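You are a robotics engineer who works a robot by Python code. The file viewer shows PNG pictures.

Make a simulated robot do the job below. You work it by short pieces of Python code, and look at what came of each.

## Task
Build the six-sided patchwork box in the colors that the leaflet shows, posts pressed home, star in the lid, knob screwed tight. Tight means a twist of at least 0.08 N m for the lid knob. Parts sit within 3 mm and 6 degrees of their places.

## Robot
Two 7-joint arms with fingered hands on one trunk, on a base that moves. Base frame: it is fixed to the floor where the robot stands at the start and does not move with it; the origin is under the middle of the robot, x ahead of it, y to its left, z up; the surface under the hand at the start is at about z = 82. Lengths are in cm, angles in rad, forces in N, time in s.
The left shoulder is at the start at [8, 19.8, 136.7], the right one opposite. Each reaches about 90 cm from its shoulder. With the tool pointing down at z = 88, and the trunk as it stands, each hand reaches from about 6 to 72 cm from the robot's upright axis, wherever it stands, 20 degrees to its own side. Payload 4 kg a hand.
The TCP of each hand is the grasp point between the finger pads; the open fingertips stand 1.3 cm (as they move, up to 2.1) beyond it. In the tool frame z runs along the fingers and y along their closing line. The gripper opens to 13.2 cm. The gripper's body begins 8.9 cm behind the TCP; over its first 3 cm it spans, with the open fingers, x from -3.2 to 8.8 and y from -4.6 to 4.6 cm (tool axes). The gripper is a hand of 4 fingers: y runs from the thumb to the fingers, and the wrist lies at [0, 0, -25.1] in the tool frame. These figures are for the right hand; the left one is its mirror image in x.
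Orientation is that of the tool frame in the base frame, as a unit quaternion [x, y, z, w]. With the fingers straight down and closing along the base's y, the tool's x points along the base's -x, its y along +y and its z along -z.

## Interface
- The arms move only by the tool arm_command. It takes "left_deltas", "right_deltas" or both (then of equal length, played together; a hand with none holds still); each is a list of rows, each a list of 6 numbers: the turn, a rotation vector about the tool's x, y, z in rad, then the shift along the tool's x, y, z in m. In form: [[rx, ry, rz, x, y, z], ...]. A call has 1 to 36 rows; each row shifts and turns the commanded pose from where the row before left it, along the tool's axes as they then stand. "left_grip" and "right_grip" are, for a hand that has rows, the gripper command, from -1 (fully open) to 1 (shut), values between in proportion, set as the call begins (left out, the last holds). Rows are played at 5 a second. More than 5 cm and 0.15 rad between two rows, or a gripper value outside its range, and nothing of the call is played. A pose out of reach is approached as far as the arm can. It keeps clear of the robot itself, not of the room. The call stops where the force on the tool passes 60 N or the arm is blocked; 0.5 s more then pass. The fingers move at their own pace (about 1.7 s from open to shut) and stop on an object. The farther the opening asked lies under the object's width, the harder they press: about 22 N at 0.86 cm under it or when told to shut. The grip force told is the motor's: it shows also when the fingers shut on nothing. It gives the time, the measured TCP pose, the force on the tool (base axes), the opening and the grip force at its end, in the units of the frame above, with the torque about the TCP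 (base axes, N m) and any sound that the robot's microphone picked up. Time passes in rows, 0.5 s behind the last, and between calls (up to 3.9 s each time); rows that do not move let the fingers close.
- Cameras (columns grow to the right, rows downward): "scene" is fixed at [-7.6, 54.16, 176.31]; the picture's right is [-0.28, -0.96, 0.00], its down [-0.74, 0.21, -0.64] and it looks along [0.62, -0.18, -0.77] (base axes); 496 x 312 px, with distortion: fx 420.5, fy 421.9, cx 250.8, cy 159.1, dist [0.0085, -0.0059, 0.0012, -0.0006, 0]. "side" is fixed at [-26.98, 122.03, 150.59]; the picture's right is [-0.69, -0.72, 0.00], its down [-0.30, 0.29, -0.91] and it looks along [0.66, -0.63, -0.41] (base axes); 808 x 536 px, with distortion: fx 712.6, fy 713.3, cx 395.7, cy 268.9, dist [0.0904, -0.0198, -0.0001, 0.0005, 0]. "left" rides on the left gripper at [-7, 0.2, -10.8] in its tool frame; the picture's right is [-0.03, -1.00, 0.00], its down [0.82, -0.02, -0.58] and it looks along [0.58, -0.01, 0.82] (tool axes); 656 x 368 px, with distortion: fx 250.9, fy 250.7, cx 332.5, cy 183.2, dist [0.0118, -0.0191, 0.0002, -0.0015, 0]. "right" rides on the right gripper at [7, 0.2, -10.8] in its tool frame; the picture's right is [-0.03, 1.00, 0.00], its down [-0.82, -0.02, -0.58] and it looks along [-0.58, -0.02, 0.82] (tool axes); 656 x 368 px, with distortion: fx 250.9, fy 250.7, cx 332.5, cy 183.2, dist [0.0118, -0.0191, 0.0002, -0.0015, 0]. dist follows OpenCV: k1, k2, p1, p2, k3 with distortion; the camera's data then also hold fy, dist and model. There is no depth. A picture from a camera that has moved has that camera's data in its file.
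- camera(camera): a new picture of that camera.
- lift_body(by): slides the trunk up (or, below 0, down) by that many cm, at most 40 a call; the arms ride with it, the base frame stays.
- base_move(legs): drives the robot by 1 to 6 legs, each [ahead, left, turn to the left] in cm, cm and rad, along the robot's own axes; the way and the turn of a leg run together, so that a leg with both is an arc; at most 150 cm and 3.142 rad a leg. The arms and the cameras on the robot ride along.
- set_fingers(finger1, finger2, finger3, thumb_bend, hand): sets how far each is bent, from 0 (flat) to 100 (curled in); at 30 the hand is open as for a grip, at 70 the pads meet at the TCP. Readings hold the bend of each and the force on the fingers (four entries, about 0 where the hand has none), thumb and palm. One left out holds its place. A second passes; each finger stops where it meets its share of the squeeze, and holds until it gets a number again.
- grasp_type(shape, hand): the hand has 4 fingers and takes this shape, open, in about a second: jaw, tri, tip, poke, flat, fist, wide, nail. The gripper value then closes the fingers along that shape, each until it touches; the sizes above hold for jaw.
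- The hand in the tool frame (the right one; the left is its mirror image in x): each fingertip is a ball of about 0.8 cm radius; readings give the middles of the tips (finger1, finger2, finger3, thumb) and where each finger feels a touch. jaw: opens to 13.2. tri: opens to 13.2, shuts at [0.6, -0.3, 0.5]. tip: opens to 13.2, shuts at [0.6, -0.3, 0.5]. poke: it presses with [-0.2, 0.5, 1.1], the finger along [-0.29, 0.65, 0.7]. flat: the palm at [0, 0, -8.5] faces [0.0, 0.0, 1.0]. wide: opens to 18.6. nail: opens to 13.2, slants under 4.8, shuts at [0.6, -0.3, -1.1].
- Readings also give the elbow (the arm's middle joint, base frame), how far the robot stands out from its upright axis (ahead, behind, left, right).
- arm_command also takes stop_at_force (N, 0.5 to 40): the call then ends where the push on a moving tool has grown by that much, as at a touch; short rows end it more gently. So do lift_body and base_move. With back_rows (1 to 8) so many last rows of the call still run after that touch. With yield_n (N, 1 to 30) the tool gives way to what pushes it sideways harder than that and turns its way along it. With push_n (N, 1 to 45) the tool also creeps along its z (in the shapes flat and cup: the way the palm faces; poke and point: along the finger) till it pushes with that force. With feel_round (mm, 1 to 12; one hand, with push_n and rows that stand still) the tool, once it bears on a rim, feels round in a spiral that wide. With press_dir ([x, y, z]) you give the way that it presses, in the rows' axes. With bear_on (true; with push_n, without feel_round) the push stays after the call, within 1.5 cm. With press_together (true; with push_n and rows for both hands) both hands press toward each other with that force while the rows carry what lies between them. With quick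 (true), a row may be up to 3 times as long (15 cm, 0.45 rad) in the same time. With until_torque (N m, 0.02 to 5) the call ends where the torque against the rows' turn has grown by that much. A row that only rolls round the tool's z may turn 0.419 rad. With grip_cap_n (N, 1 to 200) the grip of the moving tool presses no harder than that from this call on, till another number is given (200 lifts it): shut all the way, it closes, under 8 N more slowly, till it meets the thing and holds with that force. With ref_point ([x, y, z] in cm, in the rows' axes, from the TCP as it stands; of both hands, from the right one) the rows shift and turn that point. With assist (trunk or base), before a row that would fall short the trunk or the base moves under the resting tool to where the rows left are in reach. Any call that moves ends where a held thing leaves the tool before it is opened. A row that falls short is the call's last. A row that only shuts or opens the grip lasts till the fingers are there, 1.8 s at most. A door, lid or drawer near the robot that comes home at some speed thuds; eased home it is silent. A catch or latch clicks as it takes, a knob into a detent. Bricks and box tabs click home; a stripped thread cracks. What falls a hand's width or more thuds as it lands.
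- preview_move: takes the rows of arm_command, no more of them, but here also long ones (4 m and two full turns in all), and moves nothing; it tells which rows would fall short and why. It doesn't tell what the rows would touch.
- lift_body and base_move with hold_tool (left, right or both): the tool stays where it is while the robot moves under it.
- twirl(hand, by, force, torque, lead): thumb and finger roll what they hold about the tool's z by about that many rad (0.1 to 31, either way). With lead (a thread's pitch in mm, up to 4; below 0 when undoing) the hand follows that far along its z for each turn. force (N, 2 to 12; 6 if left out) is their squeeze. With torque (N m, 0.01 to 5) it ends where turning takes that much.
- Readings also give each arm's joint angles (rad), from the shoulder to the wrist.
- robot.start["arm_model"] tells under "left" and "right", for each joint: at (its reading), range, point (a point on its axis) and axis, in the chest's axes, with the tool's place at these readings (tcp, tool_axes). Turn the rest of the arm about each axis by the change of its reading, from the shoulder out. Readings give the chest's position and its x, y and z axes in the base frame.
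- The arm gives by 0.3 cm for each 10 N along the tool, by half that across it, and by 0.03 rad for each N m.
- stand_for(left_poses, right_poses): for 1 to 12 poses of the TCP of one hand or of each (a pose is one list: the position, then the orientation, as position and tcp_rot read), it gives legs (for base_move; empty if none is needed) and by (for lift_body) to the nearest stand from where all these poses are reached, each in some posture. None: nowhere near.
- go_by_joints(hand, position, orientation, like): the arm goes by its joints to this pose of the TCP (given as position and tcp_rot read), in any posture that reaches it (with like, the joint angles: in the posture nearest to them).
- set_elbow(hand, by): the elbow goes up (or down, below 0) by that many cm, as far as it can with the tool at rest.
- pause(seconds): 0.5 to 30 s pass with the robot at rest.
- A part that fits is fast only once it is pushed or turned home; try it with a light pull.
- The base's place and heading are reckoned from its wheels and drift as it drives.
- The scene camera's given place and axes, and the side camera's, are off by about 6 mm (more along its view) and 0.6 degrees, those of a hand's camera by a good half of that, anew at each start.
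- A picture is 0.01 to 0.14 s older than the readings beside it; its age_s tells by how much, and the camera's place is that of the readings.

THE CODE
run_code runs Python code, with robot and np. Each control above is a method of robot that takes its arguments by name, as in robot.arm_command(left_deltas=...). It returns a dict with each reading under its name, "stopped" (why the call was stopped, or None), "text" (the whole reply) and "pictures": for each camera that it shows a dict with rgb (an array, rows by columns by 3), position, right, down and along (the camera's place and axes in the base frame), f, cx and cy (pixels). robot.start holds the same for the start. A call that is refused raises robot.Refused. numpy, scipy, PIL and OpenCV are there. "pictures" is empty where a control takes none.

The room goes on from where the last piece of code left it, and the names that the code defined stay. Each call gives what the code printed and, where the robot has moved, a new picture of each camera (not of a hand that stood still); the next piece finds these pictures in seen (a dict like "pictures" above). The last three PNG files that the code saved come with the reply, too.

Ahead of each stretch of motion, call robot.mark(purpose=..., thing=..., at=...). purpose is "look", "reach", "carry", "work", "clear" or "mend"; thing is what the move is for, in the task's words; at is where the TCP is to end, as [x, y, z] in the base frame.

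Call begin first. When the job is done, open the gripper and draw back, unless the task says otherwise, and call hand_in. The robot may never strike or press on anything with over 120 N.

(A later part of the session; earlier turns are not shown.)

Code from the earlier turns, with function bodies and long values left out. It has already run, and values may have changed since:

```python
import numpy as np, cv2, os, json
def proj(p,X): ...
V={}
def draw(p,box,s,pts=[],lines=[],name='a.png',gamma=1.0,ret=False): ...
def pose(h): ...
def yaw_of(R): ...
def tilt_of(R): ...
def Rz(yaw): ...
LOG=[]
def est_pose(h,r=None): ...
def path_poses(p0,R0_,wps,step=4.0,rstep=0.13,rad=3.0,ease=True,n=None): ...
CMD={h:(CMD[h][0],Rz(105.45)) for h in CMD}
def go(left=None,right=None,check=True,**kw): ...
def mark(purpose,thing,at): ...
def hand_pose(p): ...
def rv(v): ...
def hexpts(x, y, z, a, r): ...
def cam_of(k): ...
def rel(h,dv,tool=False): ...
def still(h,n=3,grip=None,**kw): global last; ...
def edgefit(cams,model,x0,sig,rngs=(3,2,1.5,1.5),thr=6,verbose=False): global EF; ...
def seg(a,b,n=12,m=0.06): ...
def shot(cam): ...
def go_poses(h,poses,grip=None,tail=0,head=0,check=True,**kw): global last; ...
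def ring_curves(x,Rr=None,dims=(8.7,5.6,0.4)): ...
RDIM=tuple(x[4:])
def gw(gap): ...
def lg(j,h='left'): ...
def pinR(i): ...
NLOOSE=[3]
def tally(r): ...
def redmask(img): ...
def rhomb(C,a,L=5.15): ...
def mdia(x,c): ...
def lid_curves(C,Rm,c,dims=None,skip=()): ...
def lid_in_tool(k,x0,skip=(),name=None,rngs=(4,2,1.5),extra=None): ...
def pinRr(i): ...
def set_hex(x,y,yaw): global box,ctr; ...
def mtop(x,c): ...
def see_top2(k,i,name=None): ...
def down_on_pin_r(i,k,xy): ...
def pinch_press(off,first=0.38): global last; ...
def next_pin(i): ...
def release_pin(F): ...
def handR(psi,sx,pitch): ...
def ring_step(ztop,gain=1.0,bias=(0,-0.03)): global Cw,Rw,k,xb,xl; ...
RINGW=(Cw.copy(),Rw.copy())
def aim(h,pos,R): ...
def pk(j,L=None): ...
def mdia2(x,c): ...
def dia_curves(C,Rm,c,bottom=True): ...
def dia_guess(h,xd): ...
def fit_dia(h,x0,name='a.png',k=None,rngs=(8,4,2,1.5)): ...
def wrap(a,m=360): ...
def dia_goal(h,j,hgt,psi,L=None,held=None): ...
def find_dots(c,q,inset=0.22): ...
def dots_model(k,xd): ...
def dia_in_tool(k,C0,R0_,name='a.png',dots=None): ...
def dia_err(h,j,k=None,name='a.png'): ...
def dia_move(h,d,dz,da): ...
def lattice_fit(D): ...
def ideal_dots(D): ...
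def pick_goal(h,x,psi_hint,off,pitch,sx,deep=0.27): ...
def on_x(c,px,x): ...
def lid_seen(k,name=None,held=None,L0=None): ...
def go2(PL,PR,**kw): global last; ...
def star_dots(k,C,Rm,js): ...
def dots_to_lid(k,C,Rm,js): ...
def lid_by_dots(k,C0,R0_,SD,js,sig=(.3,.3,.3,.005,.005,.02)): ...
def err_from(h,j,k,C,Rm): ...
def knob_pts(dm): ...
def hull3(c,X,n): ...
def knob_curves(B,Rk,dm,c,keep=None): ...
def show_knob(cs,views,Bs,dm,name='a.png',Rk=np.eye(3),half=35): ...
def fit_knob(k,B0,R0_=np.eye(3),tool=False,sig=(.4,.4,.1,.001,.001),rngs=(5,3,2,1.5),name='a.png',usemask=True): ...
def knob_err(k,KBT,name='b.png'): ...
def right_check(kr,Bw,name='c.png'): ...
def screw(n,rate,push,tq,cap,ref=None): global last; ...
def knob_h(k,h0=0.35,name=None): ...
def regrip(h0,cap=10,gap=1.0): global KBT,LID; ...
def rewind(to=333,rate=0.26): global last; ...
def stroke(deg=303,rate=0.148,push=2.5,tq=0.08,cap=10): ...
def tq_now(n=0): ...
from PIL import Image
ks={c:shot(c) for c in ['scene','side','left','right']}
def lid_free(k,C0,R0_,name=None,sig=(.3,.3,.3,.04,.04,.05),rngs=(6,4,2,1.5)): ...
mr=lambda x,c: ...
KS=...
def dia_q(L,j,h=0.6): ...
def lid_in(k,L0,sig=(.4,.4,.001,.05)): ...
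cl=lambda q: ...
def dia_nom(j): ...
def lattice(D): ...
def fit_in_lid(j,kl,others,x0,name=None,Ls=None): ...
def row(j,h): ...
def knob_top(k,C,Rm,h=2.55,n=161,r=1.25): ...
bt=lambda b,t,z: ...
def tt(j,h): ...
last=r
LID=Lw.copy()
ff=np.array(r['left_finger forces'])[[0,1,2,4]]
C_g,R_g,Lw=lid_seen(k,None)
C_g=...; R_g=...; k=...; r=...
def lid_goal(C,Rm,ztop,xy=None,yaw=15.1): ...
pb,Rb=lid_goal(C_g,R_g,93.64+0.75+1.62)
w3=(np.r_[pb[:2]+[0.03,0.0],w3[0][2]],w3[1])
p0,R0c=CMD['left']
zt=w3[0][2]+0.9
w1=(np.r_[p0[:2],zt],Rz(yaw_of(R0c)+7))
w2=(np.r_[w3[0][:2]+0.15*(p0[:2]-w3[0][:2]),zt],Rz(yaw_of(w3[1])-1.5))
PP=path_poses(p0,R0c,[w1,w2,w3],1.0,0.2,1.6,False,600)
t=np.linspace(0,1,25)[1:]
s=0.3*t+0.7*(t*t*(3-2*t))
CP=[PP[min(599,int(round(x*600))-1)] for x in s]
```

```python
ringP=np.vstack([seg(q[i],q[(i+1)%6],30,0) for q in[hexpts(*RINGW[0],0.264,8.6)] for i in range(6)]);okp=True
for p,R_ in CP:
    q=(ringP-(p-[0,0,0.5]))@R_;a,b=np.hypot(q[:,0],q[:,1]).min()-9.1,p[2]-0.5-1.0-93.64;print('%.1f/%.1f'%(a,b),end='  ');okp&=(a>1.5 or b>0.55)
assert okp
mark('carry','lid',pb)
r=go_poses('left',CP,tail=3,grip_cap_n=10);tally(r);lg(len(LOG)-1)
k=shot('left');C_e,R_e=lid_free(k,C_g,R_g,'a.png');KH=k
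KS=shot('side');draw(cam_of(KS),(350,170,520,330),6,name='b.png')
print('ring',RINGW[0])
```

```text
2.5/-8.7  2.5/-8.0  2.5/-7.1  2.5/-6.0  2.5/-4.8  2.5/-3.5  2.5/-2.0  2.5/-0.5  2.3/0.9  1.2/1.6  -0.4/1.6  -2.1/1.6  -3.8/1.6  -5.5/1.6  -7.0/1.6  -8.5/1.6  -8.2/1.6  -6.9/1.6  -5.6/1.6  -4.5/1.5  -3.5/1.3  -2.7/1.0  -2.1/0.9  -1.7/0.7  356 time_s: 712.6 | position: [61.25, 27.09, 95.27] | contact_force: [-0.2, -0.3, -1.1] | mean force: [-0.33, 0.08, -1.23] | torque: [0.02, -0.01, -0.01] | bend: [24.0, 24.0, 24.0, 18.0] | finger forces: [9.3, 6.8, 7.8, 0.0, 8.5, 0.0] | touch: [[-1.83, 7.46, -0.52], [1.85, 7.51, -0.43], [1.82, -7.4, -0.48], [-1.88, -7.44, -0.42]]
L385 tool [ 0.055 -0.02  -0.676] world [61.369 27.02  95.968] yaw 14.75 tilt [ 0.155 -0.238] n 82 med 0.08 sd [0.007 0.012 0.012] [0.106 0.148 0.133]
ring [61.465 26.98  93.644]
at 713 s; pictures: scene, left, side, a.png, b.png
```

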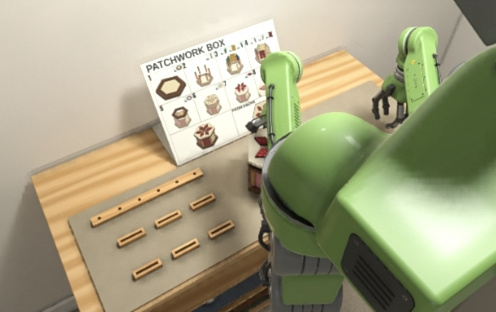

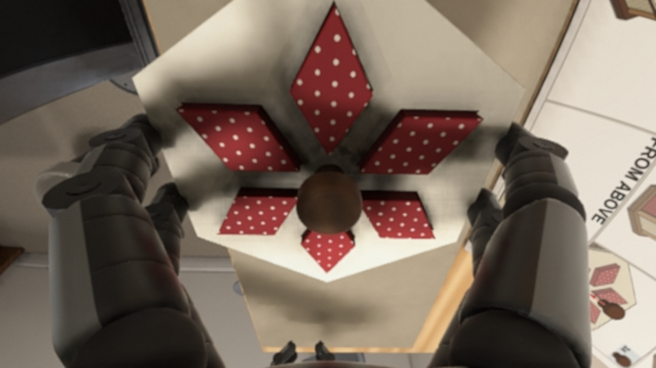

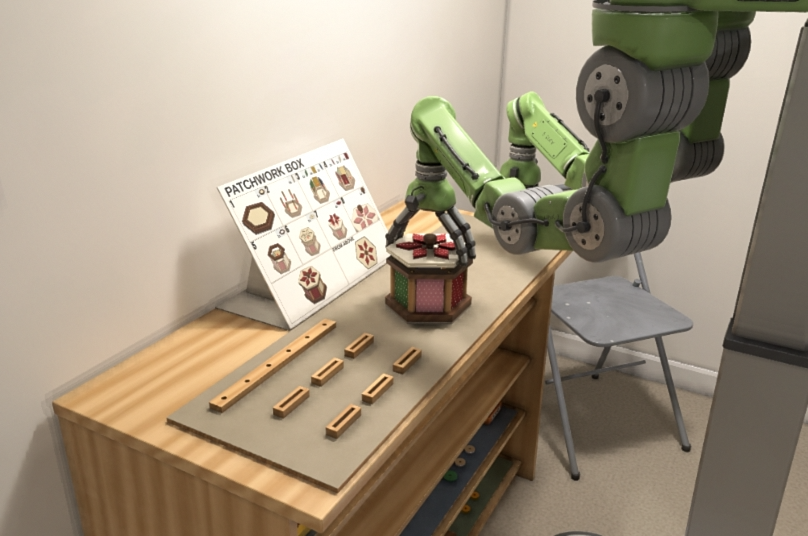

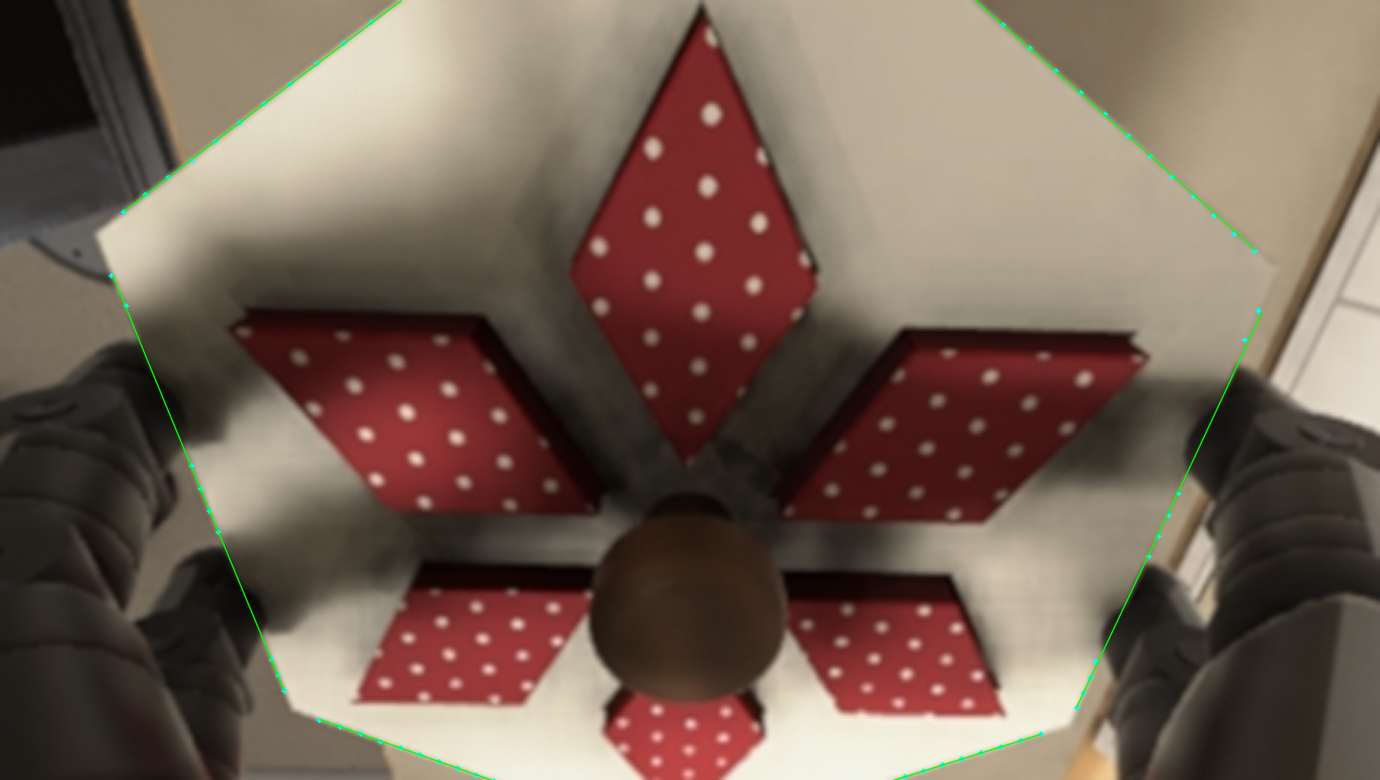

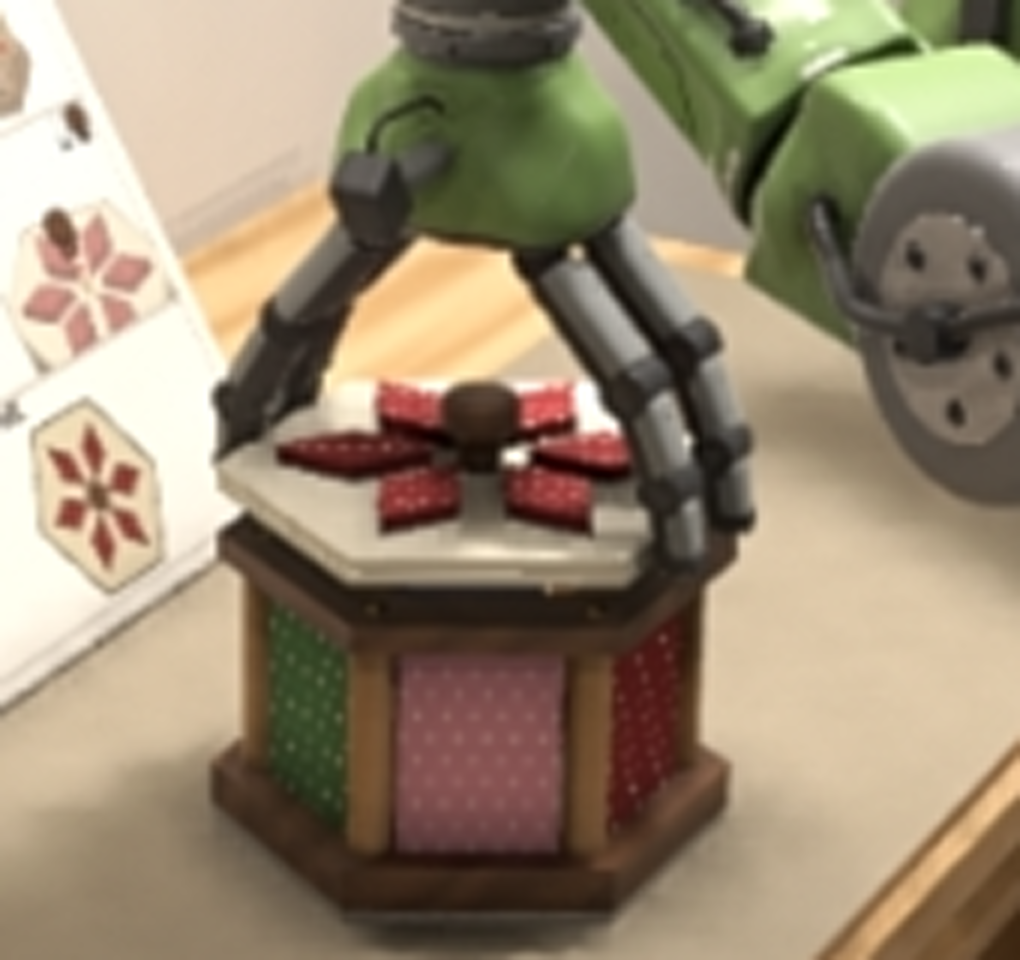

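```python
KC=shot('scene')
cs=cam_of(KS);cc=cam_of(KC);cc0=cam_of(ks['scene']);cs0=cam_of(ks['side'])
tp,tR=hand_pose(V[KH]);LW=np.r_[tp+tR@C_e,np.radians(14.75)]
def outl(L,th=1.12):
    return [np.vstack([q,q[:1]]) for q in[hexpts(*L[:3],L[3],8.6),hexpts(L[0],L[1],L[2]-th,L[3],8.6)]+[dia_q(L,j) for j in range(6)]]
RW=np.r_[RINGW[0],np.radians(15.1)]
ro=lambda R_:[np.vstack([q,q[:1]]) for q in[hexpts(*R_[:3],R_[3],8.574),hexpts(R_[0],R_[1],R_[2]-1,R_[3],8.574)]]
draw(cs,(380,225,480,290),14,[],[proj(cs,L) for L in outl(LW)+ro(RW)],name='a.png',gamma=0.8)
A=draw(cc,(238,118,282,200),12,[],[proj(cc,L) for L in outl(LW)+ro(RW)],gamma=0.7,ret=True);B=draw(cc,(238,118,282,200),12,gamma=0.7,ret=True);C__=draw(cc0,(238,118,282,200),12,[],[proj(cc0,L) for L in ro(RW)],gamma=0.7,ret=True)
Image.fromarray(np.hstack([A,B,C__])).save('b.png')
draw(cs,(380,225,480,290),14,name='c.png',gamma=0.8)
```

```text
at 713 s; pictures: a.png, b.png, c.png
```

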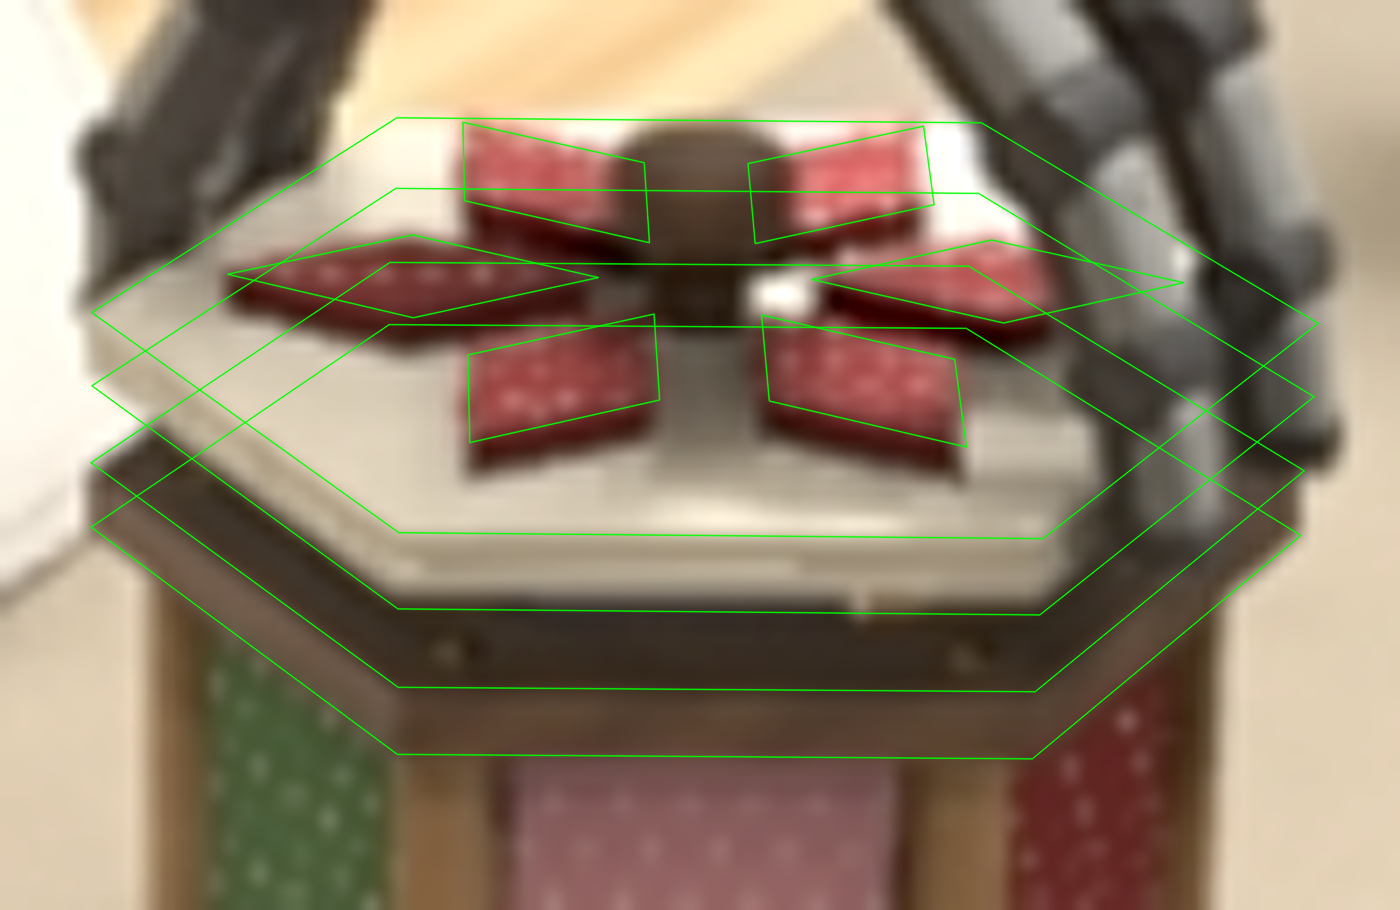

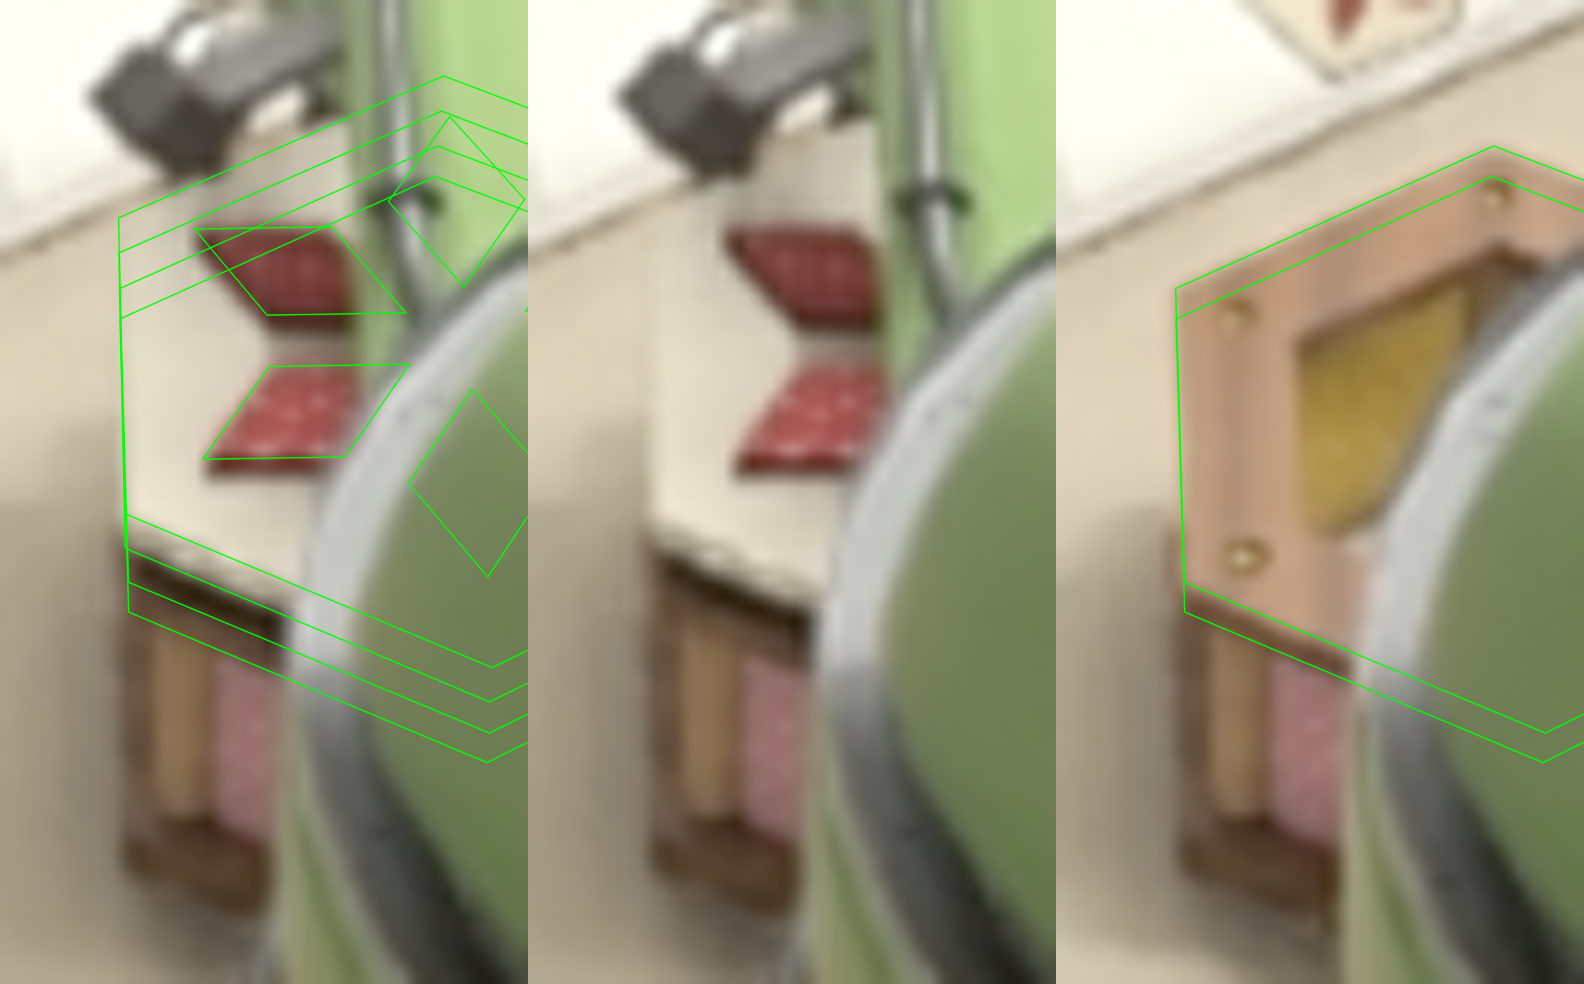

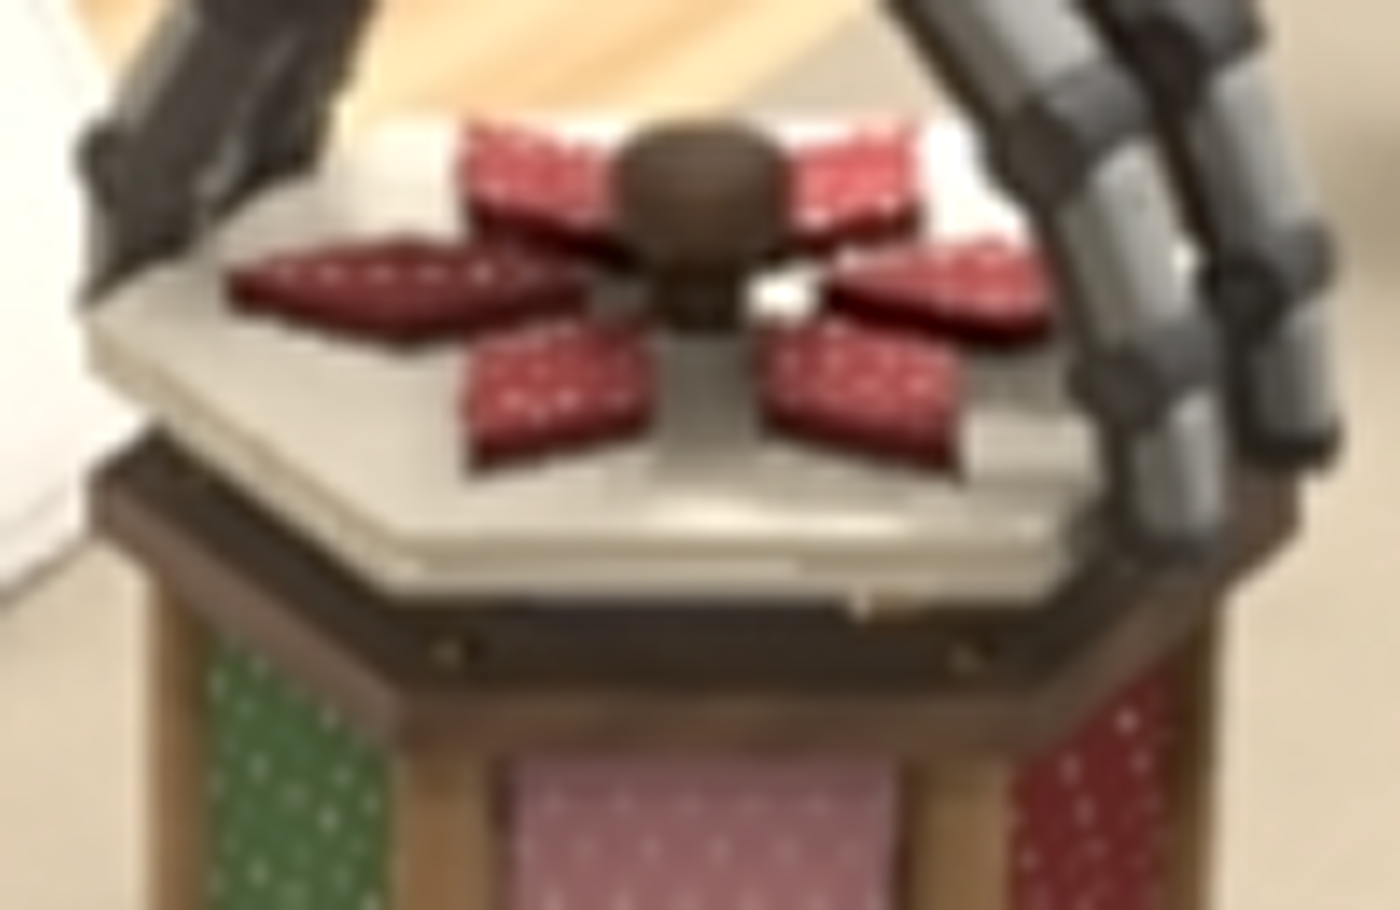

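```python
def lid_feats(L,c):
    """silhouette edges of the diamonds (top far edges, bottom near edges) and the lid's own edges"""
    cp=np.array(c['position']);out=[]
    for j in range(6):
        q=dia_q(L,j);lo=dia_q(L,j,0.0);cen=q.mean(0)
        for i in range(4):
            a,b=q[i],q[(i+1)%4];n=(a+b)/2-cen;t_=b-a;n=n-t_*(n@t_)/(t_@t_)
            out.append(seg(lo[i],lo[(i+1)%4],8,0.15) if n@(cp-a)>0 else seg(a,b,8,0.15))
    return out
def fixed_fit(k,L0,box,name=None,free=(0,1)):
    c=cam_of(k);f=c['rgb'].astype(int);red=(f[...,0]>1.45*f[...,1])&(f[...,0]>60);lightm=(f.min(2)>95)&(f[...,0]<1.35*f[...,2]+10)&(f[...,1]<=f[...,0]+2)
    c['mask']=1-(cv2.dilate(red.astype(np.uint8),np.ones((5,5),np.uint8))&cv2.dilate(lightm.astype(np.uint8),np.ones((5,5),np.uint8)))
    m=lambda x,c:lid_feats(np.r_[x[0],x[1],L0[2],L0[3]],c)
    x=edgefit([c],m,L0[:2],[.3,.3],rngs=(1.5,1.2,1.2),thr=12);print(k,'lid',x,'n',EF['n'],'med %.2f'%EF['med'],'sd',EF['sd'])
    if name:draw(c,box,14,EF['pts'][0],[proj(c,L) for L in m(x,c)],name=name,gamma=0.8)
    return x
def ring_fit(k,z):
    c=cam_of(k)
    if V[k]['cam']=='scene':
        c['mask']=np.zeros(c['rgb'].shape[:2],np.uint8);mk=np.zeros_like(c['mask']);cv2.fillConvexPoly(mk,np.array([[240,120],[282,120],[281,136],[268,152],[264,176],[240,176]]),1);c['mask']=1-mk
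    m=lambda x,c:ring_curves([x[0],x[1],z,np.radians(15.1)],None,RDIM)[:12]
    x=edgefit([c],m,RINGW[0][:2],[.3,.3],rngs=(2,1.5,1.2),thr=4);print(k,'ring',x,'n',EF['n'],'med %.2f'%EF['med'],'sd',EF['sd']);return x
rs=ring_fit(ks['side'],93.644);rc_=ring_fit(ks['scene'],93.644)
ls=fixed_fit(KS,LW,(380,225,480,290),'a.png');lc=fixed_fit(KC,LW,(238,118,282,170),'b.png')
rt=np.array([-0.69,-0.72]);rt2=np.array([-0.28,-0.96])
print('hand: lid-ring',LW[:2]-RINGW[0][:2],'side',ls-rs,'scene',lc-rc_)
print('lateral: side',(ls-rs)@rt,'hand',(LW[:2]-RINGW[0][:2])@rt,'| scene',(lc-rc_)@rt2,'hand',(LW[:2]-RINGW[0][:2])@rt2)
print('from laterals only',np.linalg.solve(np.array([rt,rt2]),[(ls-rs)@rt,(lc-rc_)@rt2]))
print(pose('left')[0],last['left_position'],CMD['left'][0])
```

```text
side355 ring [61.382 27.101] n 240 med 0.12 sd [0.018 0.019]
scene354 ring [61.394 27.009] n 110 med 0.08 sd [0.026 0.022]
side386 lid [61.483 27.038] n 111 med 0.20 sd [0.031 0.032]
scene387 lid [61.375 27.099] n 45 med 0.21 sd [0.046 0.042]
hand: lid-ring [-0.096  0.04 ] side [ 0.101 -0.063] scene [-0.019  0.091]
lateral: side -0.02432366019057184 hand 0.03760619308370785 | scene -0.08153315781021347 hand -0.011267620921292687
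from laterals only [-0.077  0.107]
[61.421 27.04  95.314] [61.25, 27.09, 95.27] [61.425 26.996 95.844]
at 713 s; pictures: a.png, b.png
```

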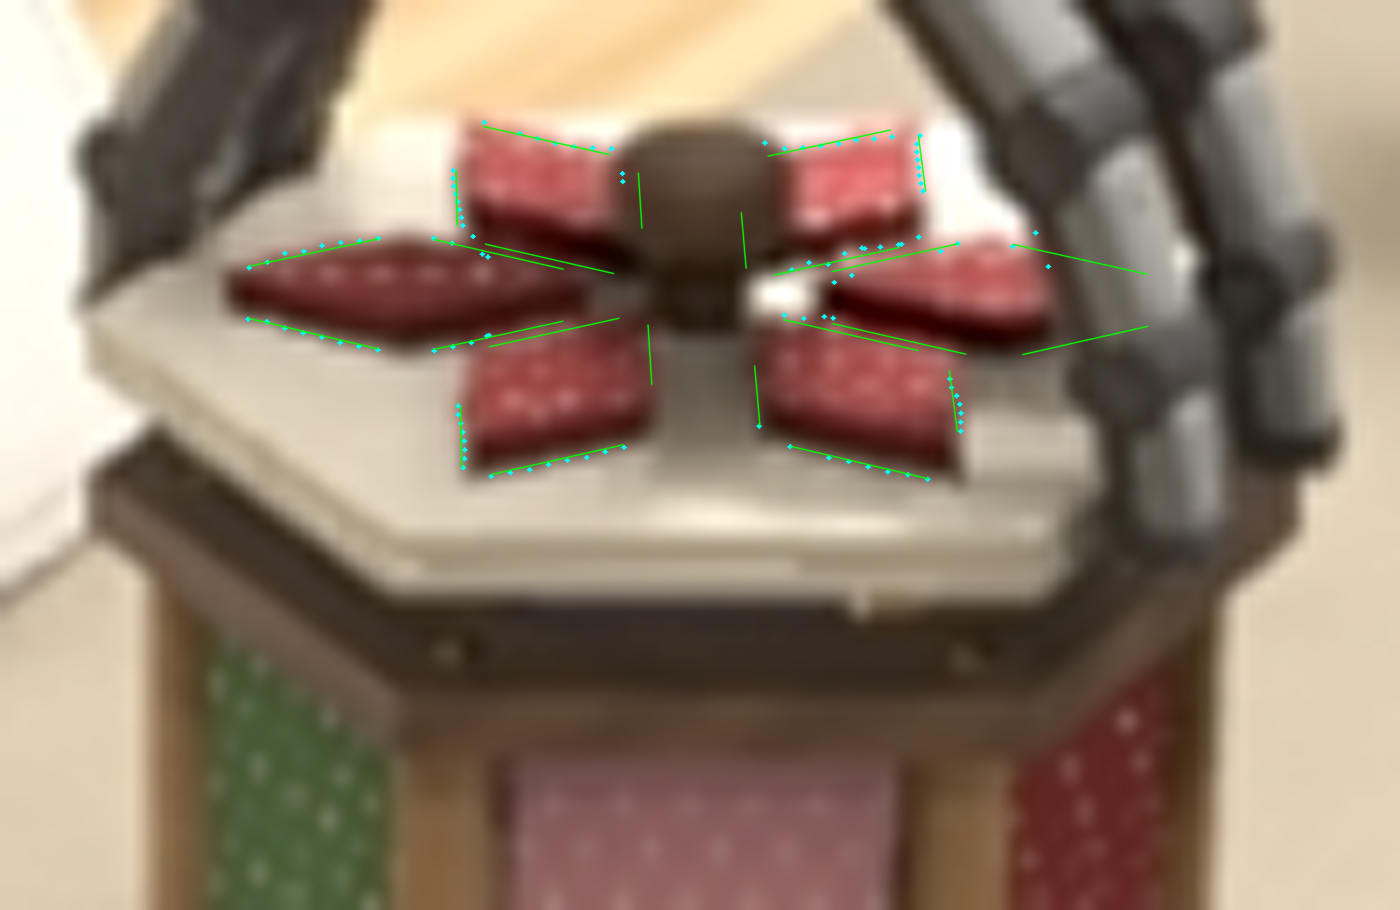

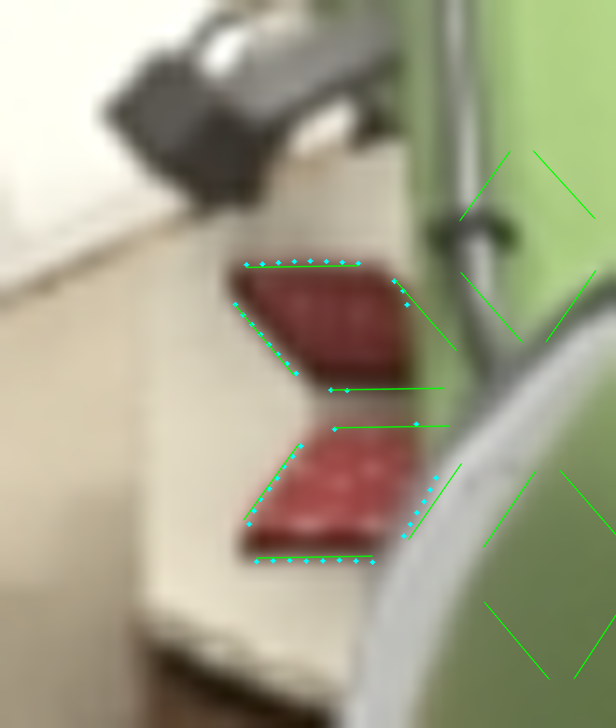

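```python
def lid_report():
    global C_e,R_e,LW
    k=shot('left');C_e,R_e=lid_free(k,C_e,R_e);tp,tR=hand_pose(V[k]);W=tR@R_e;LW=np.r_[tp+tR@C_e,np.arctan2(W[1,0],W[0,0])]
    a,b=shot('side'),shot('scene')
    ls=fixed_fit(a,LW,None);lc=fixed_fit(b,LW,None)
    print('hand',LW[:2]-RINGW[0][:2],'(cam pose',(pose('left')[0]+tR@C_e-RINGW[0])[:2],'tcp',(np.array(last['left_position'])+tR@C_e-RINGW[0])[:2],') side',ls-rs,'scene',lc-rc_,'laterals',np.linalg.solve(np.array([rt,rt2]),[(ls-rs)@rt,(lc-rc_)@rt2]),'top z %.2f'%LW[2])
    return a
p0,R0c=CMD['left']
mark('carry','lid',np.r_[RINGW[0][:2],94.4])
r=go(left=[(p0+[0.04,-0.03,-0.55],rv([0,0,np.radians(0.3)])@R0c)],n=3,tail=3,grip_cap_n=10,check=False);tally(r)
a=lid_report();draw(cam_of(a),(380,225,480,290),12,name='c.png',gamma=0.8)
```

```text
left rows 3 cmd [61.465 26.966 95.294] est-cmd [-0.032  0.086 -0.449] yaw 194.94 tilt [-0.089 -0.176]
t=713.9 stopped=None
 left pos [61.39, 27.03, 94.86] F [-0.1, 0.3, -2.8] T [0.01, -0.02, -0.01] gap 15.15 gf 10.0 ff [9.1, 6.6, 7.5, 0.0, 8.5, 0.0]
  left_mean force: [-0.27, -0.16, -1.81]
  left_touch: [[-1.78, 7.54, -0.57], [1.87, 7.47, -0.54], [1.83, -7.33, -0.62], [-1.86, -7.48, -0.35]]
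  right_mean force: [-0.02, -0.26, -0.04]
  left joints allow a turn about the tool's z of: [2.793, -3.665]
L388 tool [ 0.058 -0.026 -0.704] world [61.473 27.005 95.55 ] yaw 14.67 tilt [-0.083  0.193] n 82 med 0.10 sd [0.007 0.011 0.01 ] [0.109 0.122 0.127]
side389 lid [61.46  27.082] n 107 med 0.24 sd [0.035 0.036]
scene390 lid [61.338 27.075] n 45 med 0.16 sd [0.042 0.042]
hand [0.008 0.025] (cam pose [0.05  0.047] tcp [-0.034  0.003] ) side [ 0.078 -0.019] scene [-0.056  0.066] laterals [0.01  0.047] top z 95.55
at 714 s; pictures: scene, left, side, c.png
```

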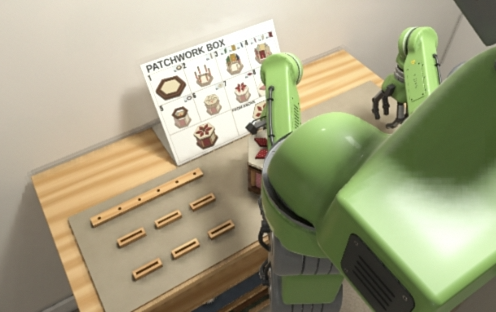

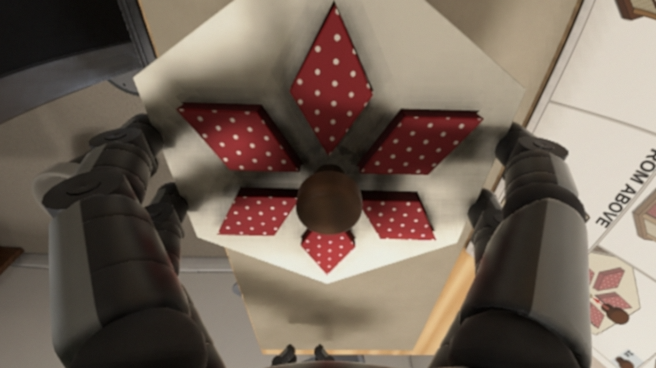

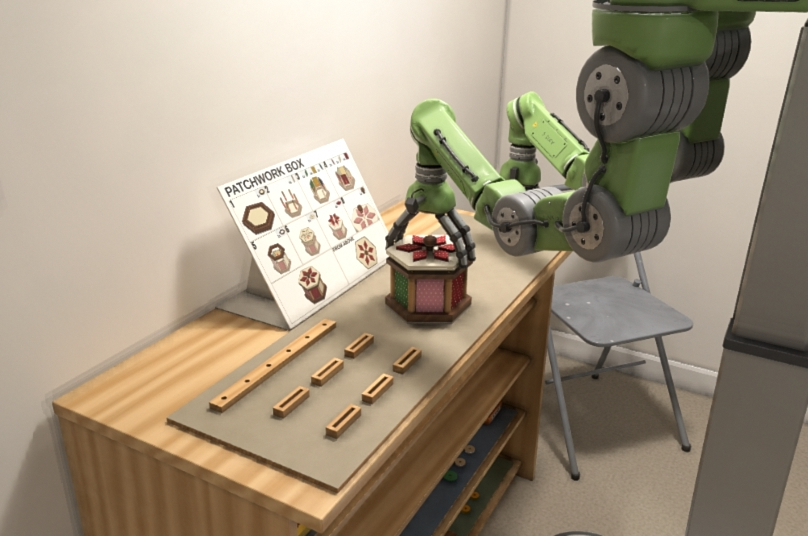

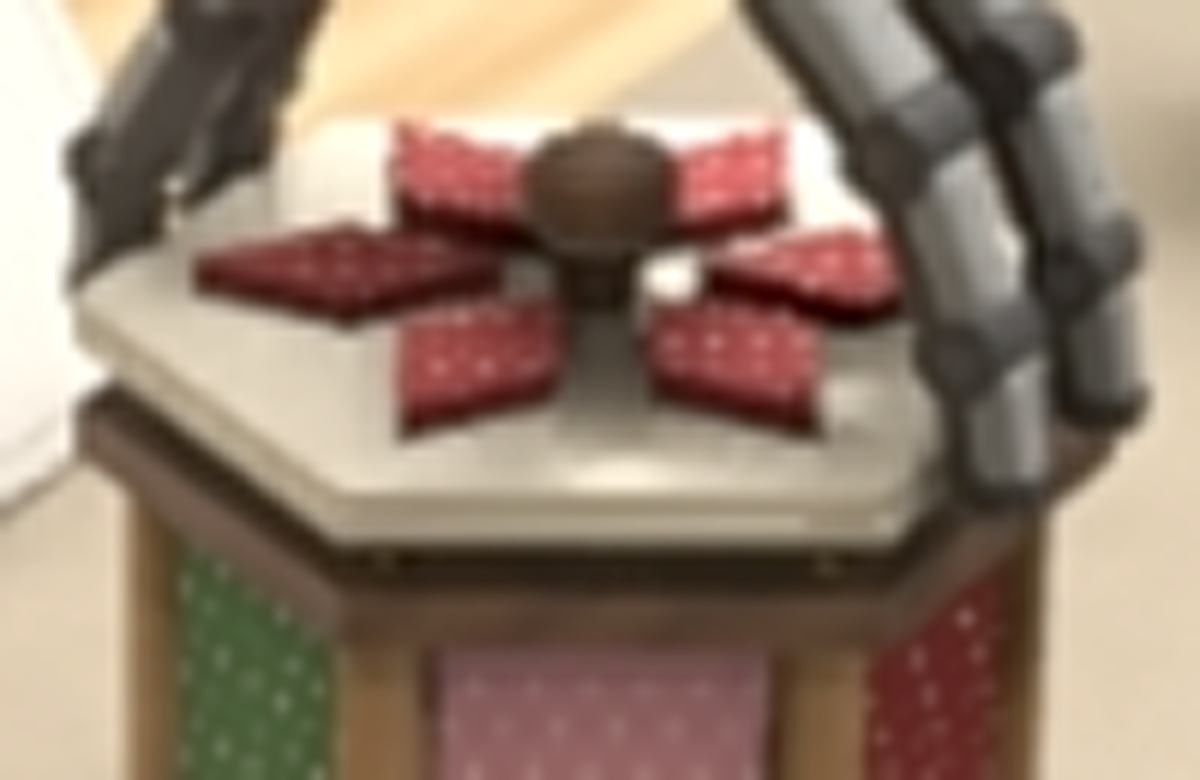

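```python
p0,R0c=CMD['left']
r=go(left=[(p0+[-0.005,-0.025,-0.48],rv([0,0,np.radians(0.25)])@R0c)],n=6,tail=3,grip_cap_n=10,check=False,stop_at_force=1.6);tally(r)
a=lid_report();draw(cam_of(a),(380,225,480,290),12,name='c.png',gamma=0.8)
```

```text
left rows 6 cmd [61.46  26.941 94.814] est-cmd [ 0.062  0.064 -0.455] yaw 195.46 tilt [-0.108 -0.221]
t=715.9 stopped=None
 left pos [61.53, 27.02, 94.34] F [0.4, 0.0, -2.0] T [0.0, 0.01, 0.0] gap 15.15 gf 10.1 ff [9.3, 6.7, 7.4, 0.0, 8.5, 0.0]
  left_mean force: [-0.2, -0.09, -1.34]
  left_touch: [[-1.8, 7.53, -0.49], [1.8, 7.48, -0.47], [1.84, -7.42, -0.59], [-1.93, -7.4, -0.41]]
  right_mean force: [0.4, -0.05, 0.12]
  left joints allow a turn about the tool's z of: [2.793, -3.665]
L391 tool [ 0.057 -0.027 -0.7  ] world [61.563 26.959 95.06 ] yaw 15.20 tilt [-0.072  0.27 ] n 82 med 0.10 sd [0.007 0.012 0.011] [0.11  0.131 0.134]
side392 lid [61.498 27.06 ] n 111 med 0.26 sd [0.034 0.036]
scene393 lid [61.368 27.052] n 46 med 0.16 sd [0.041 0.04 ]
hand [ 0.098 -0.021] (cam pose [ 0.089 -0.036] tcp [ 0.107 -0.005] ) side [ 0.116 -0.04 ] scene [-0.027  0.043] laterals [0.052 0.021] top z 95.06
at 716 s; pictures: scene, left, side, c.png
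```

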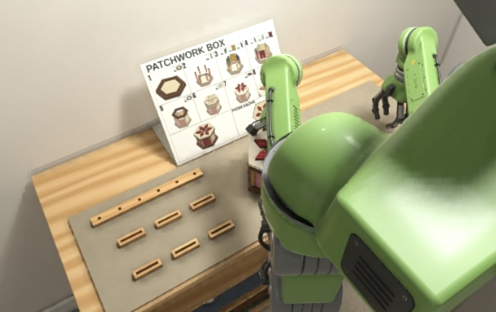

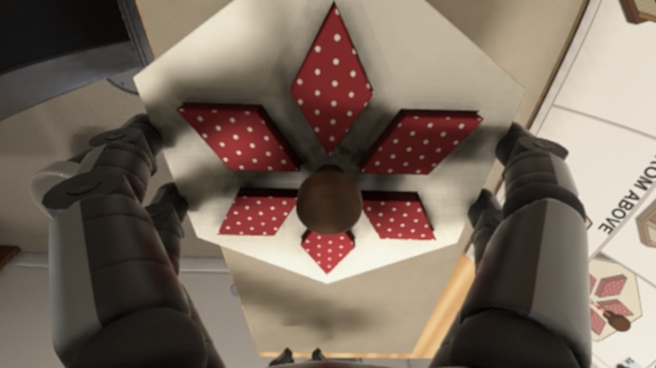

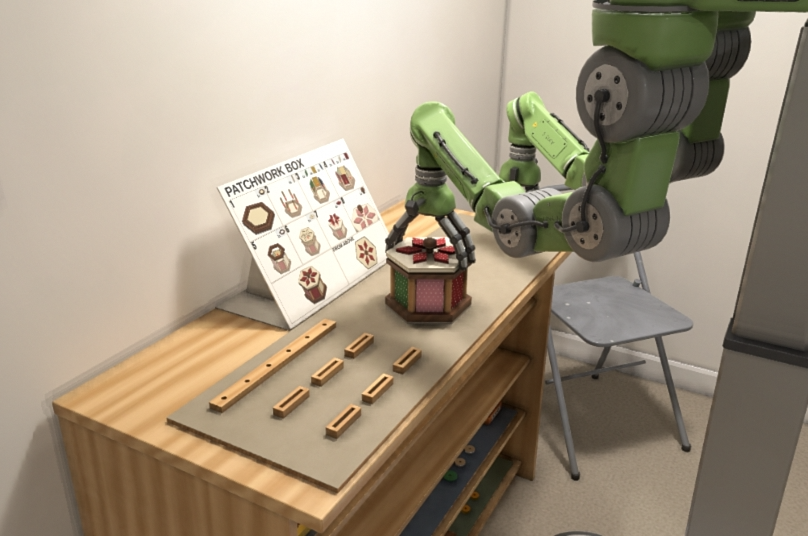

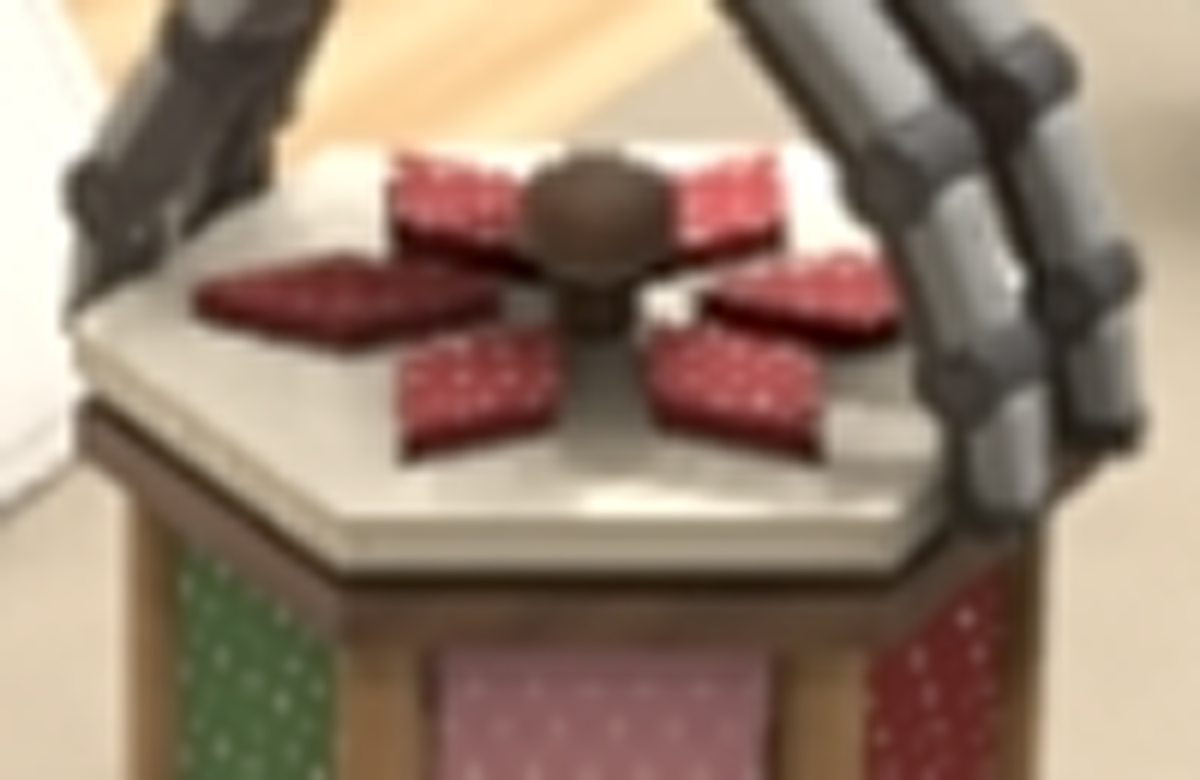

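```python
mark('clear','lid',CMD['left'][0])
r=still('left',3,gw(16.6),grip_cap_n=10);tally(r);lg(len(LOG)-1)
C_e=C_e+[0,0,0.4]
a=lid_report();draw(cam_of(a),(380,225,480,330),10,name='c.png',gamma=0.8);print('loose',NLOOSE)
```

```text
359 time_s: 717.5 | position: [61.56, 26.97, 94.31] | contact_force: [-0.4, -0.3, -0.2] | mean force: [-0.06, 0.04, -0.34] | torque: [0.02, 0.01, 0.05] | bend: [15.0, 15.0, 14.0, 3.0] | finger forces: [0.0, 0.0, 0.0, 0.1, 0.0, 0.0]
L394 tool [-0.019  0.053 -0.213] world [61.5   26.965 94.548] yaw 15.49 tilt [ 0.227 -0.165] n 102 med 0.09 sd [0.005 0.01  0.007] [0.108 0.09  0.098]
side395 lid [61.433 27.079] n 116 med 0.14 sd [0.028 0.027]
scene396 lid [61.28  27.037] n 45 med 0.12 sd [0.039 0.039]
hand [ 0.035 -0.015] (cam pose [ 0.031 -0.026] tcp [ 0.039 -0.004] ) side [ 0.051 -0.022] scene [-0.114  0.028] laterals [ 0.049 -0.02 ] top z 94.55
loose [0]
at 718 s; pictures: scene, left, side, c.png
```

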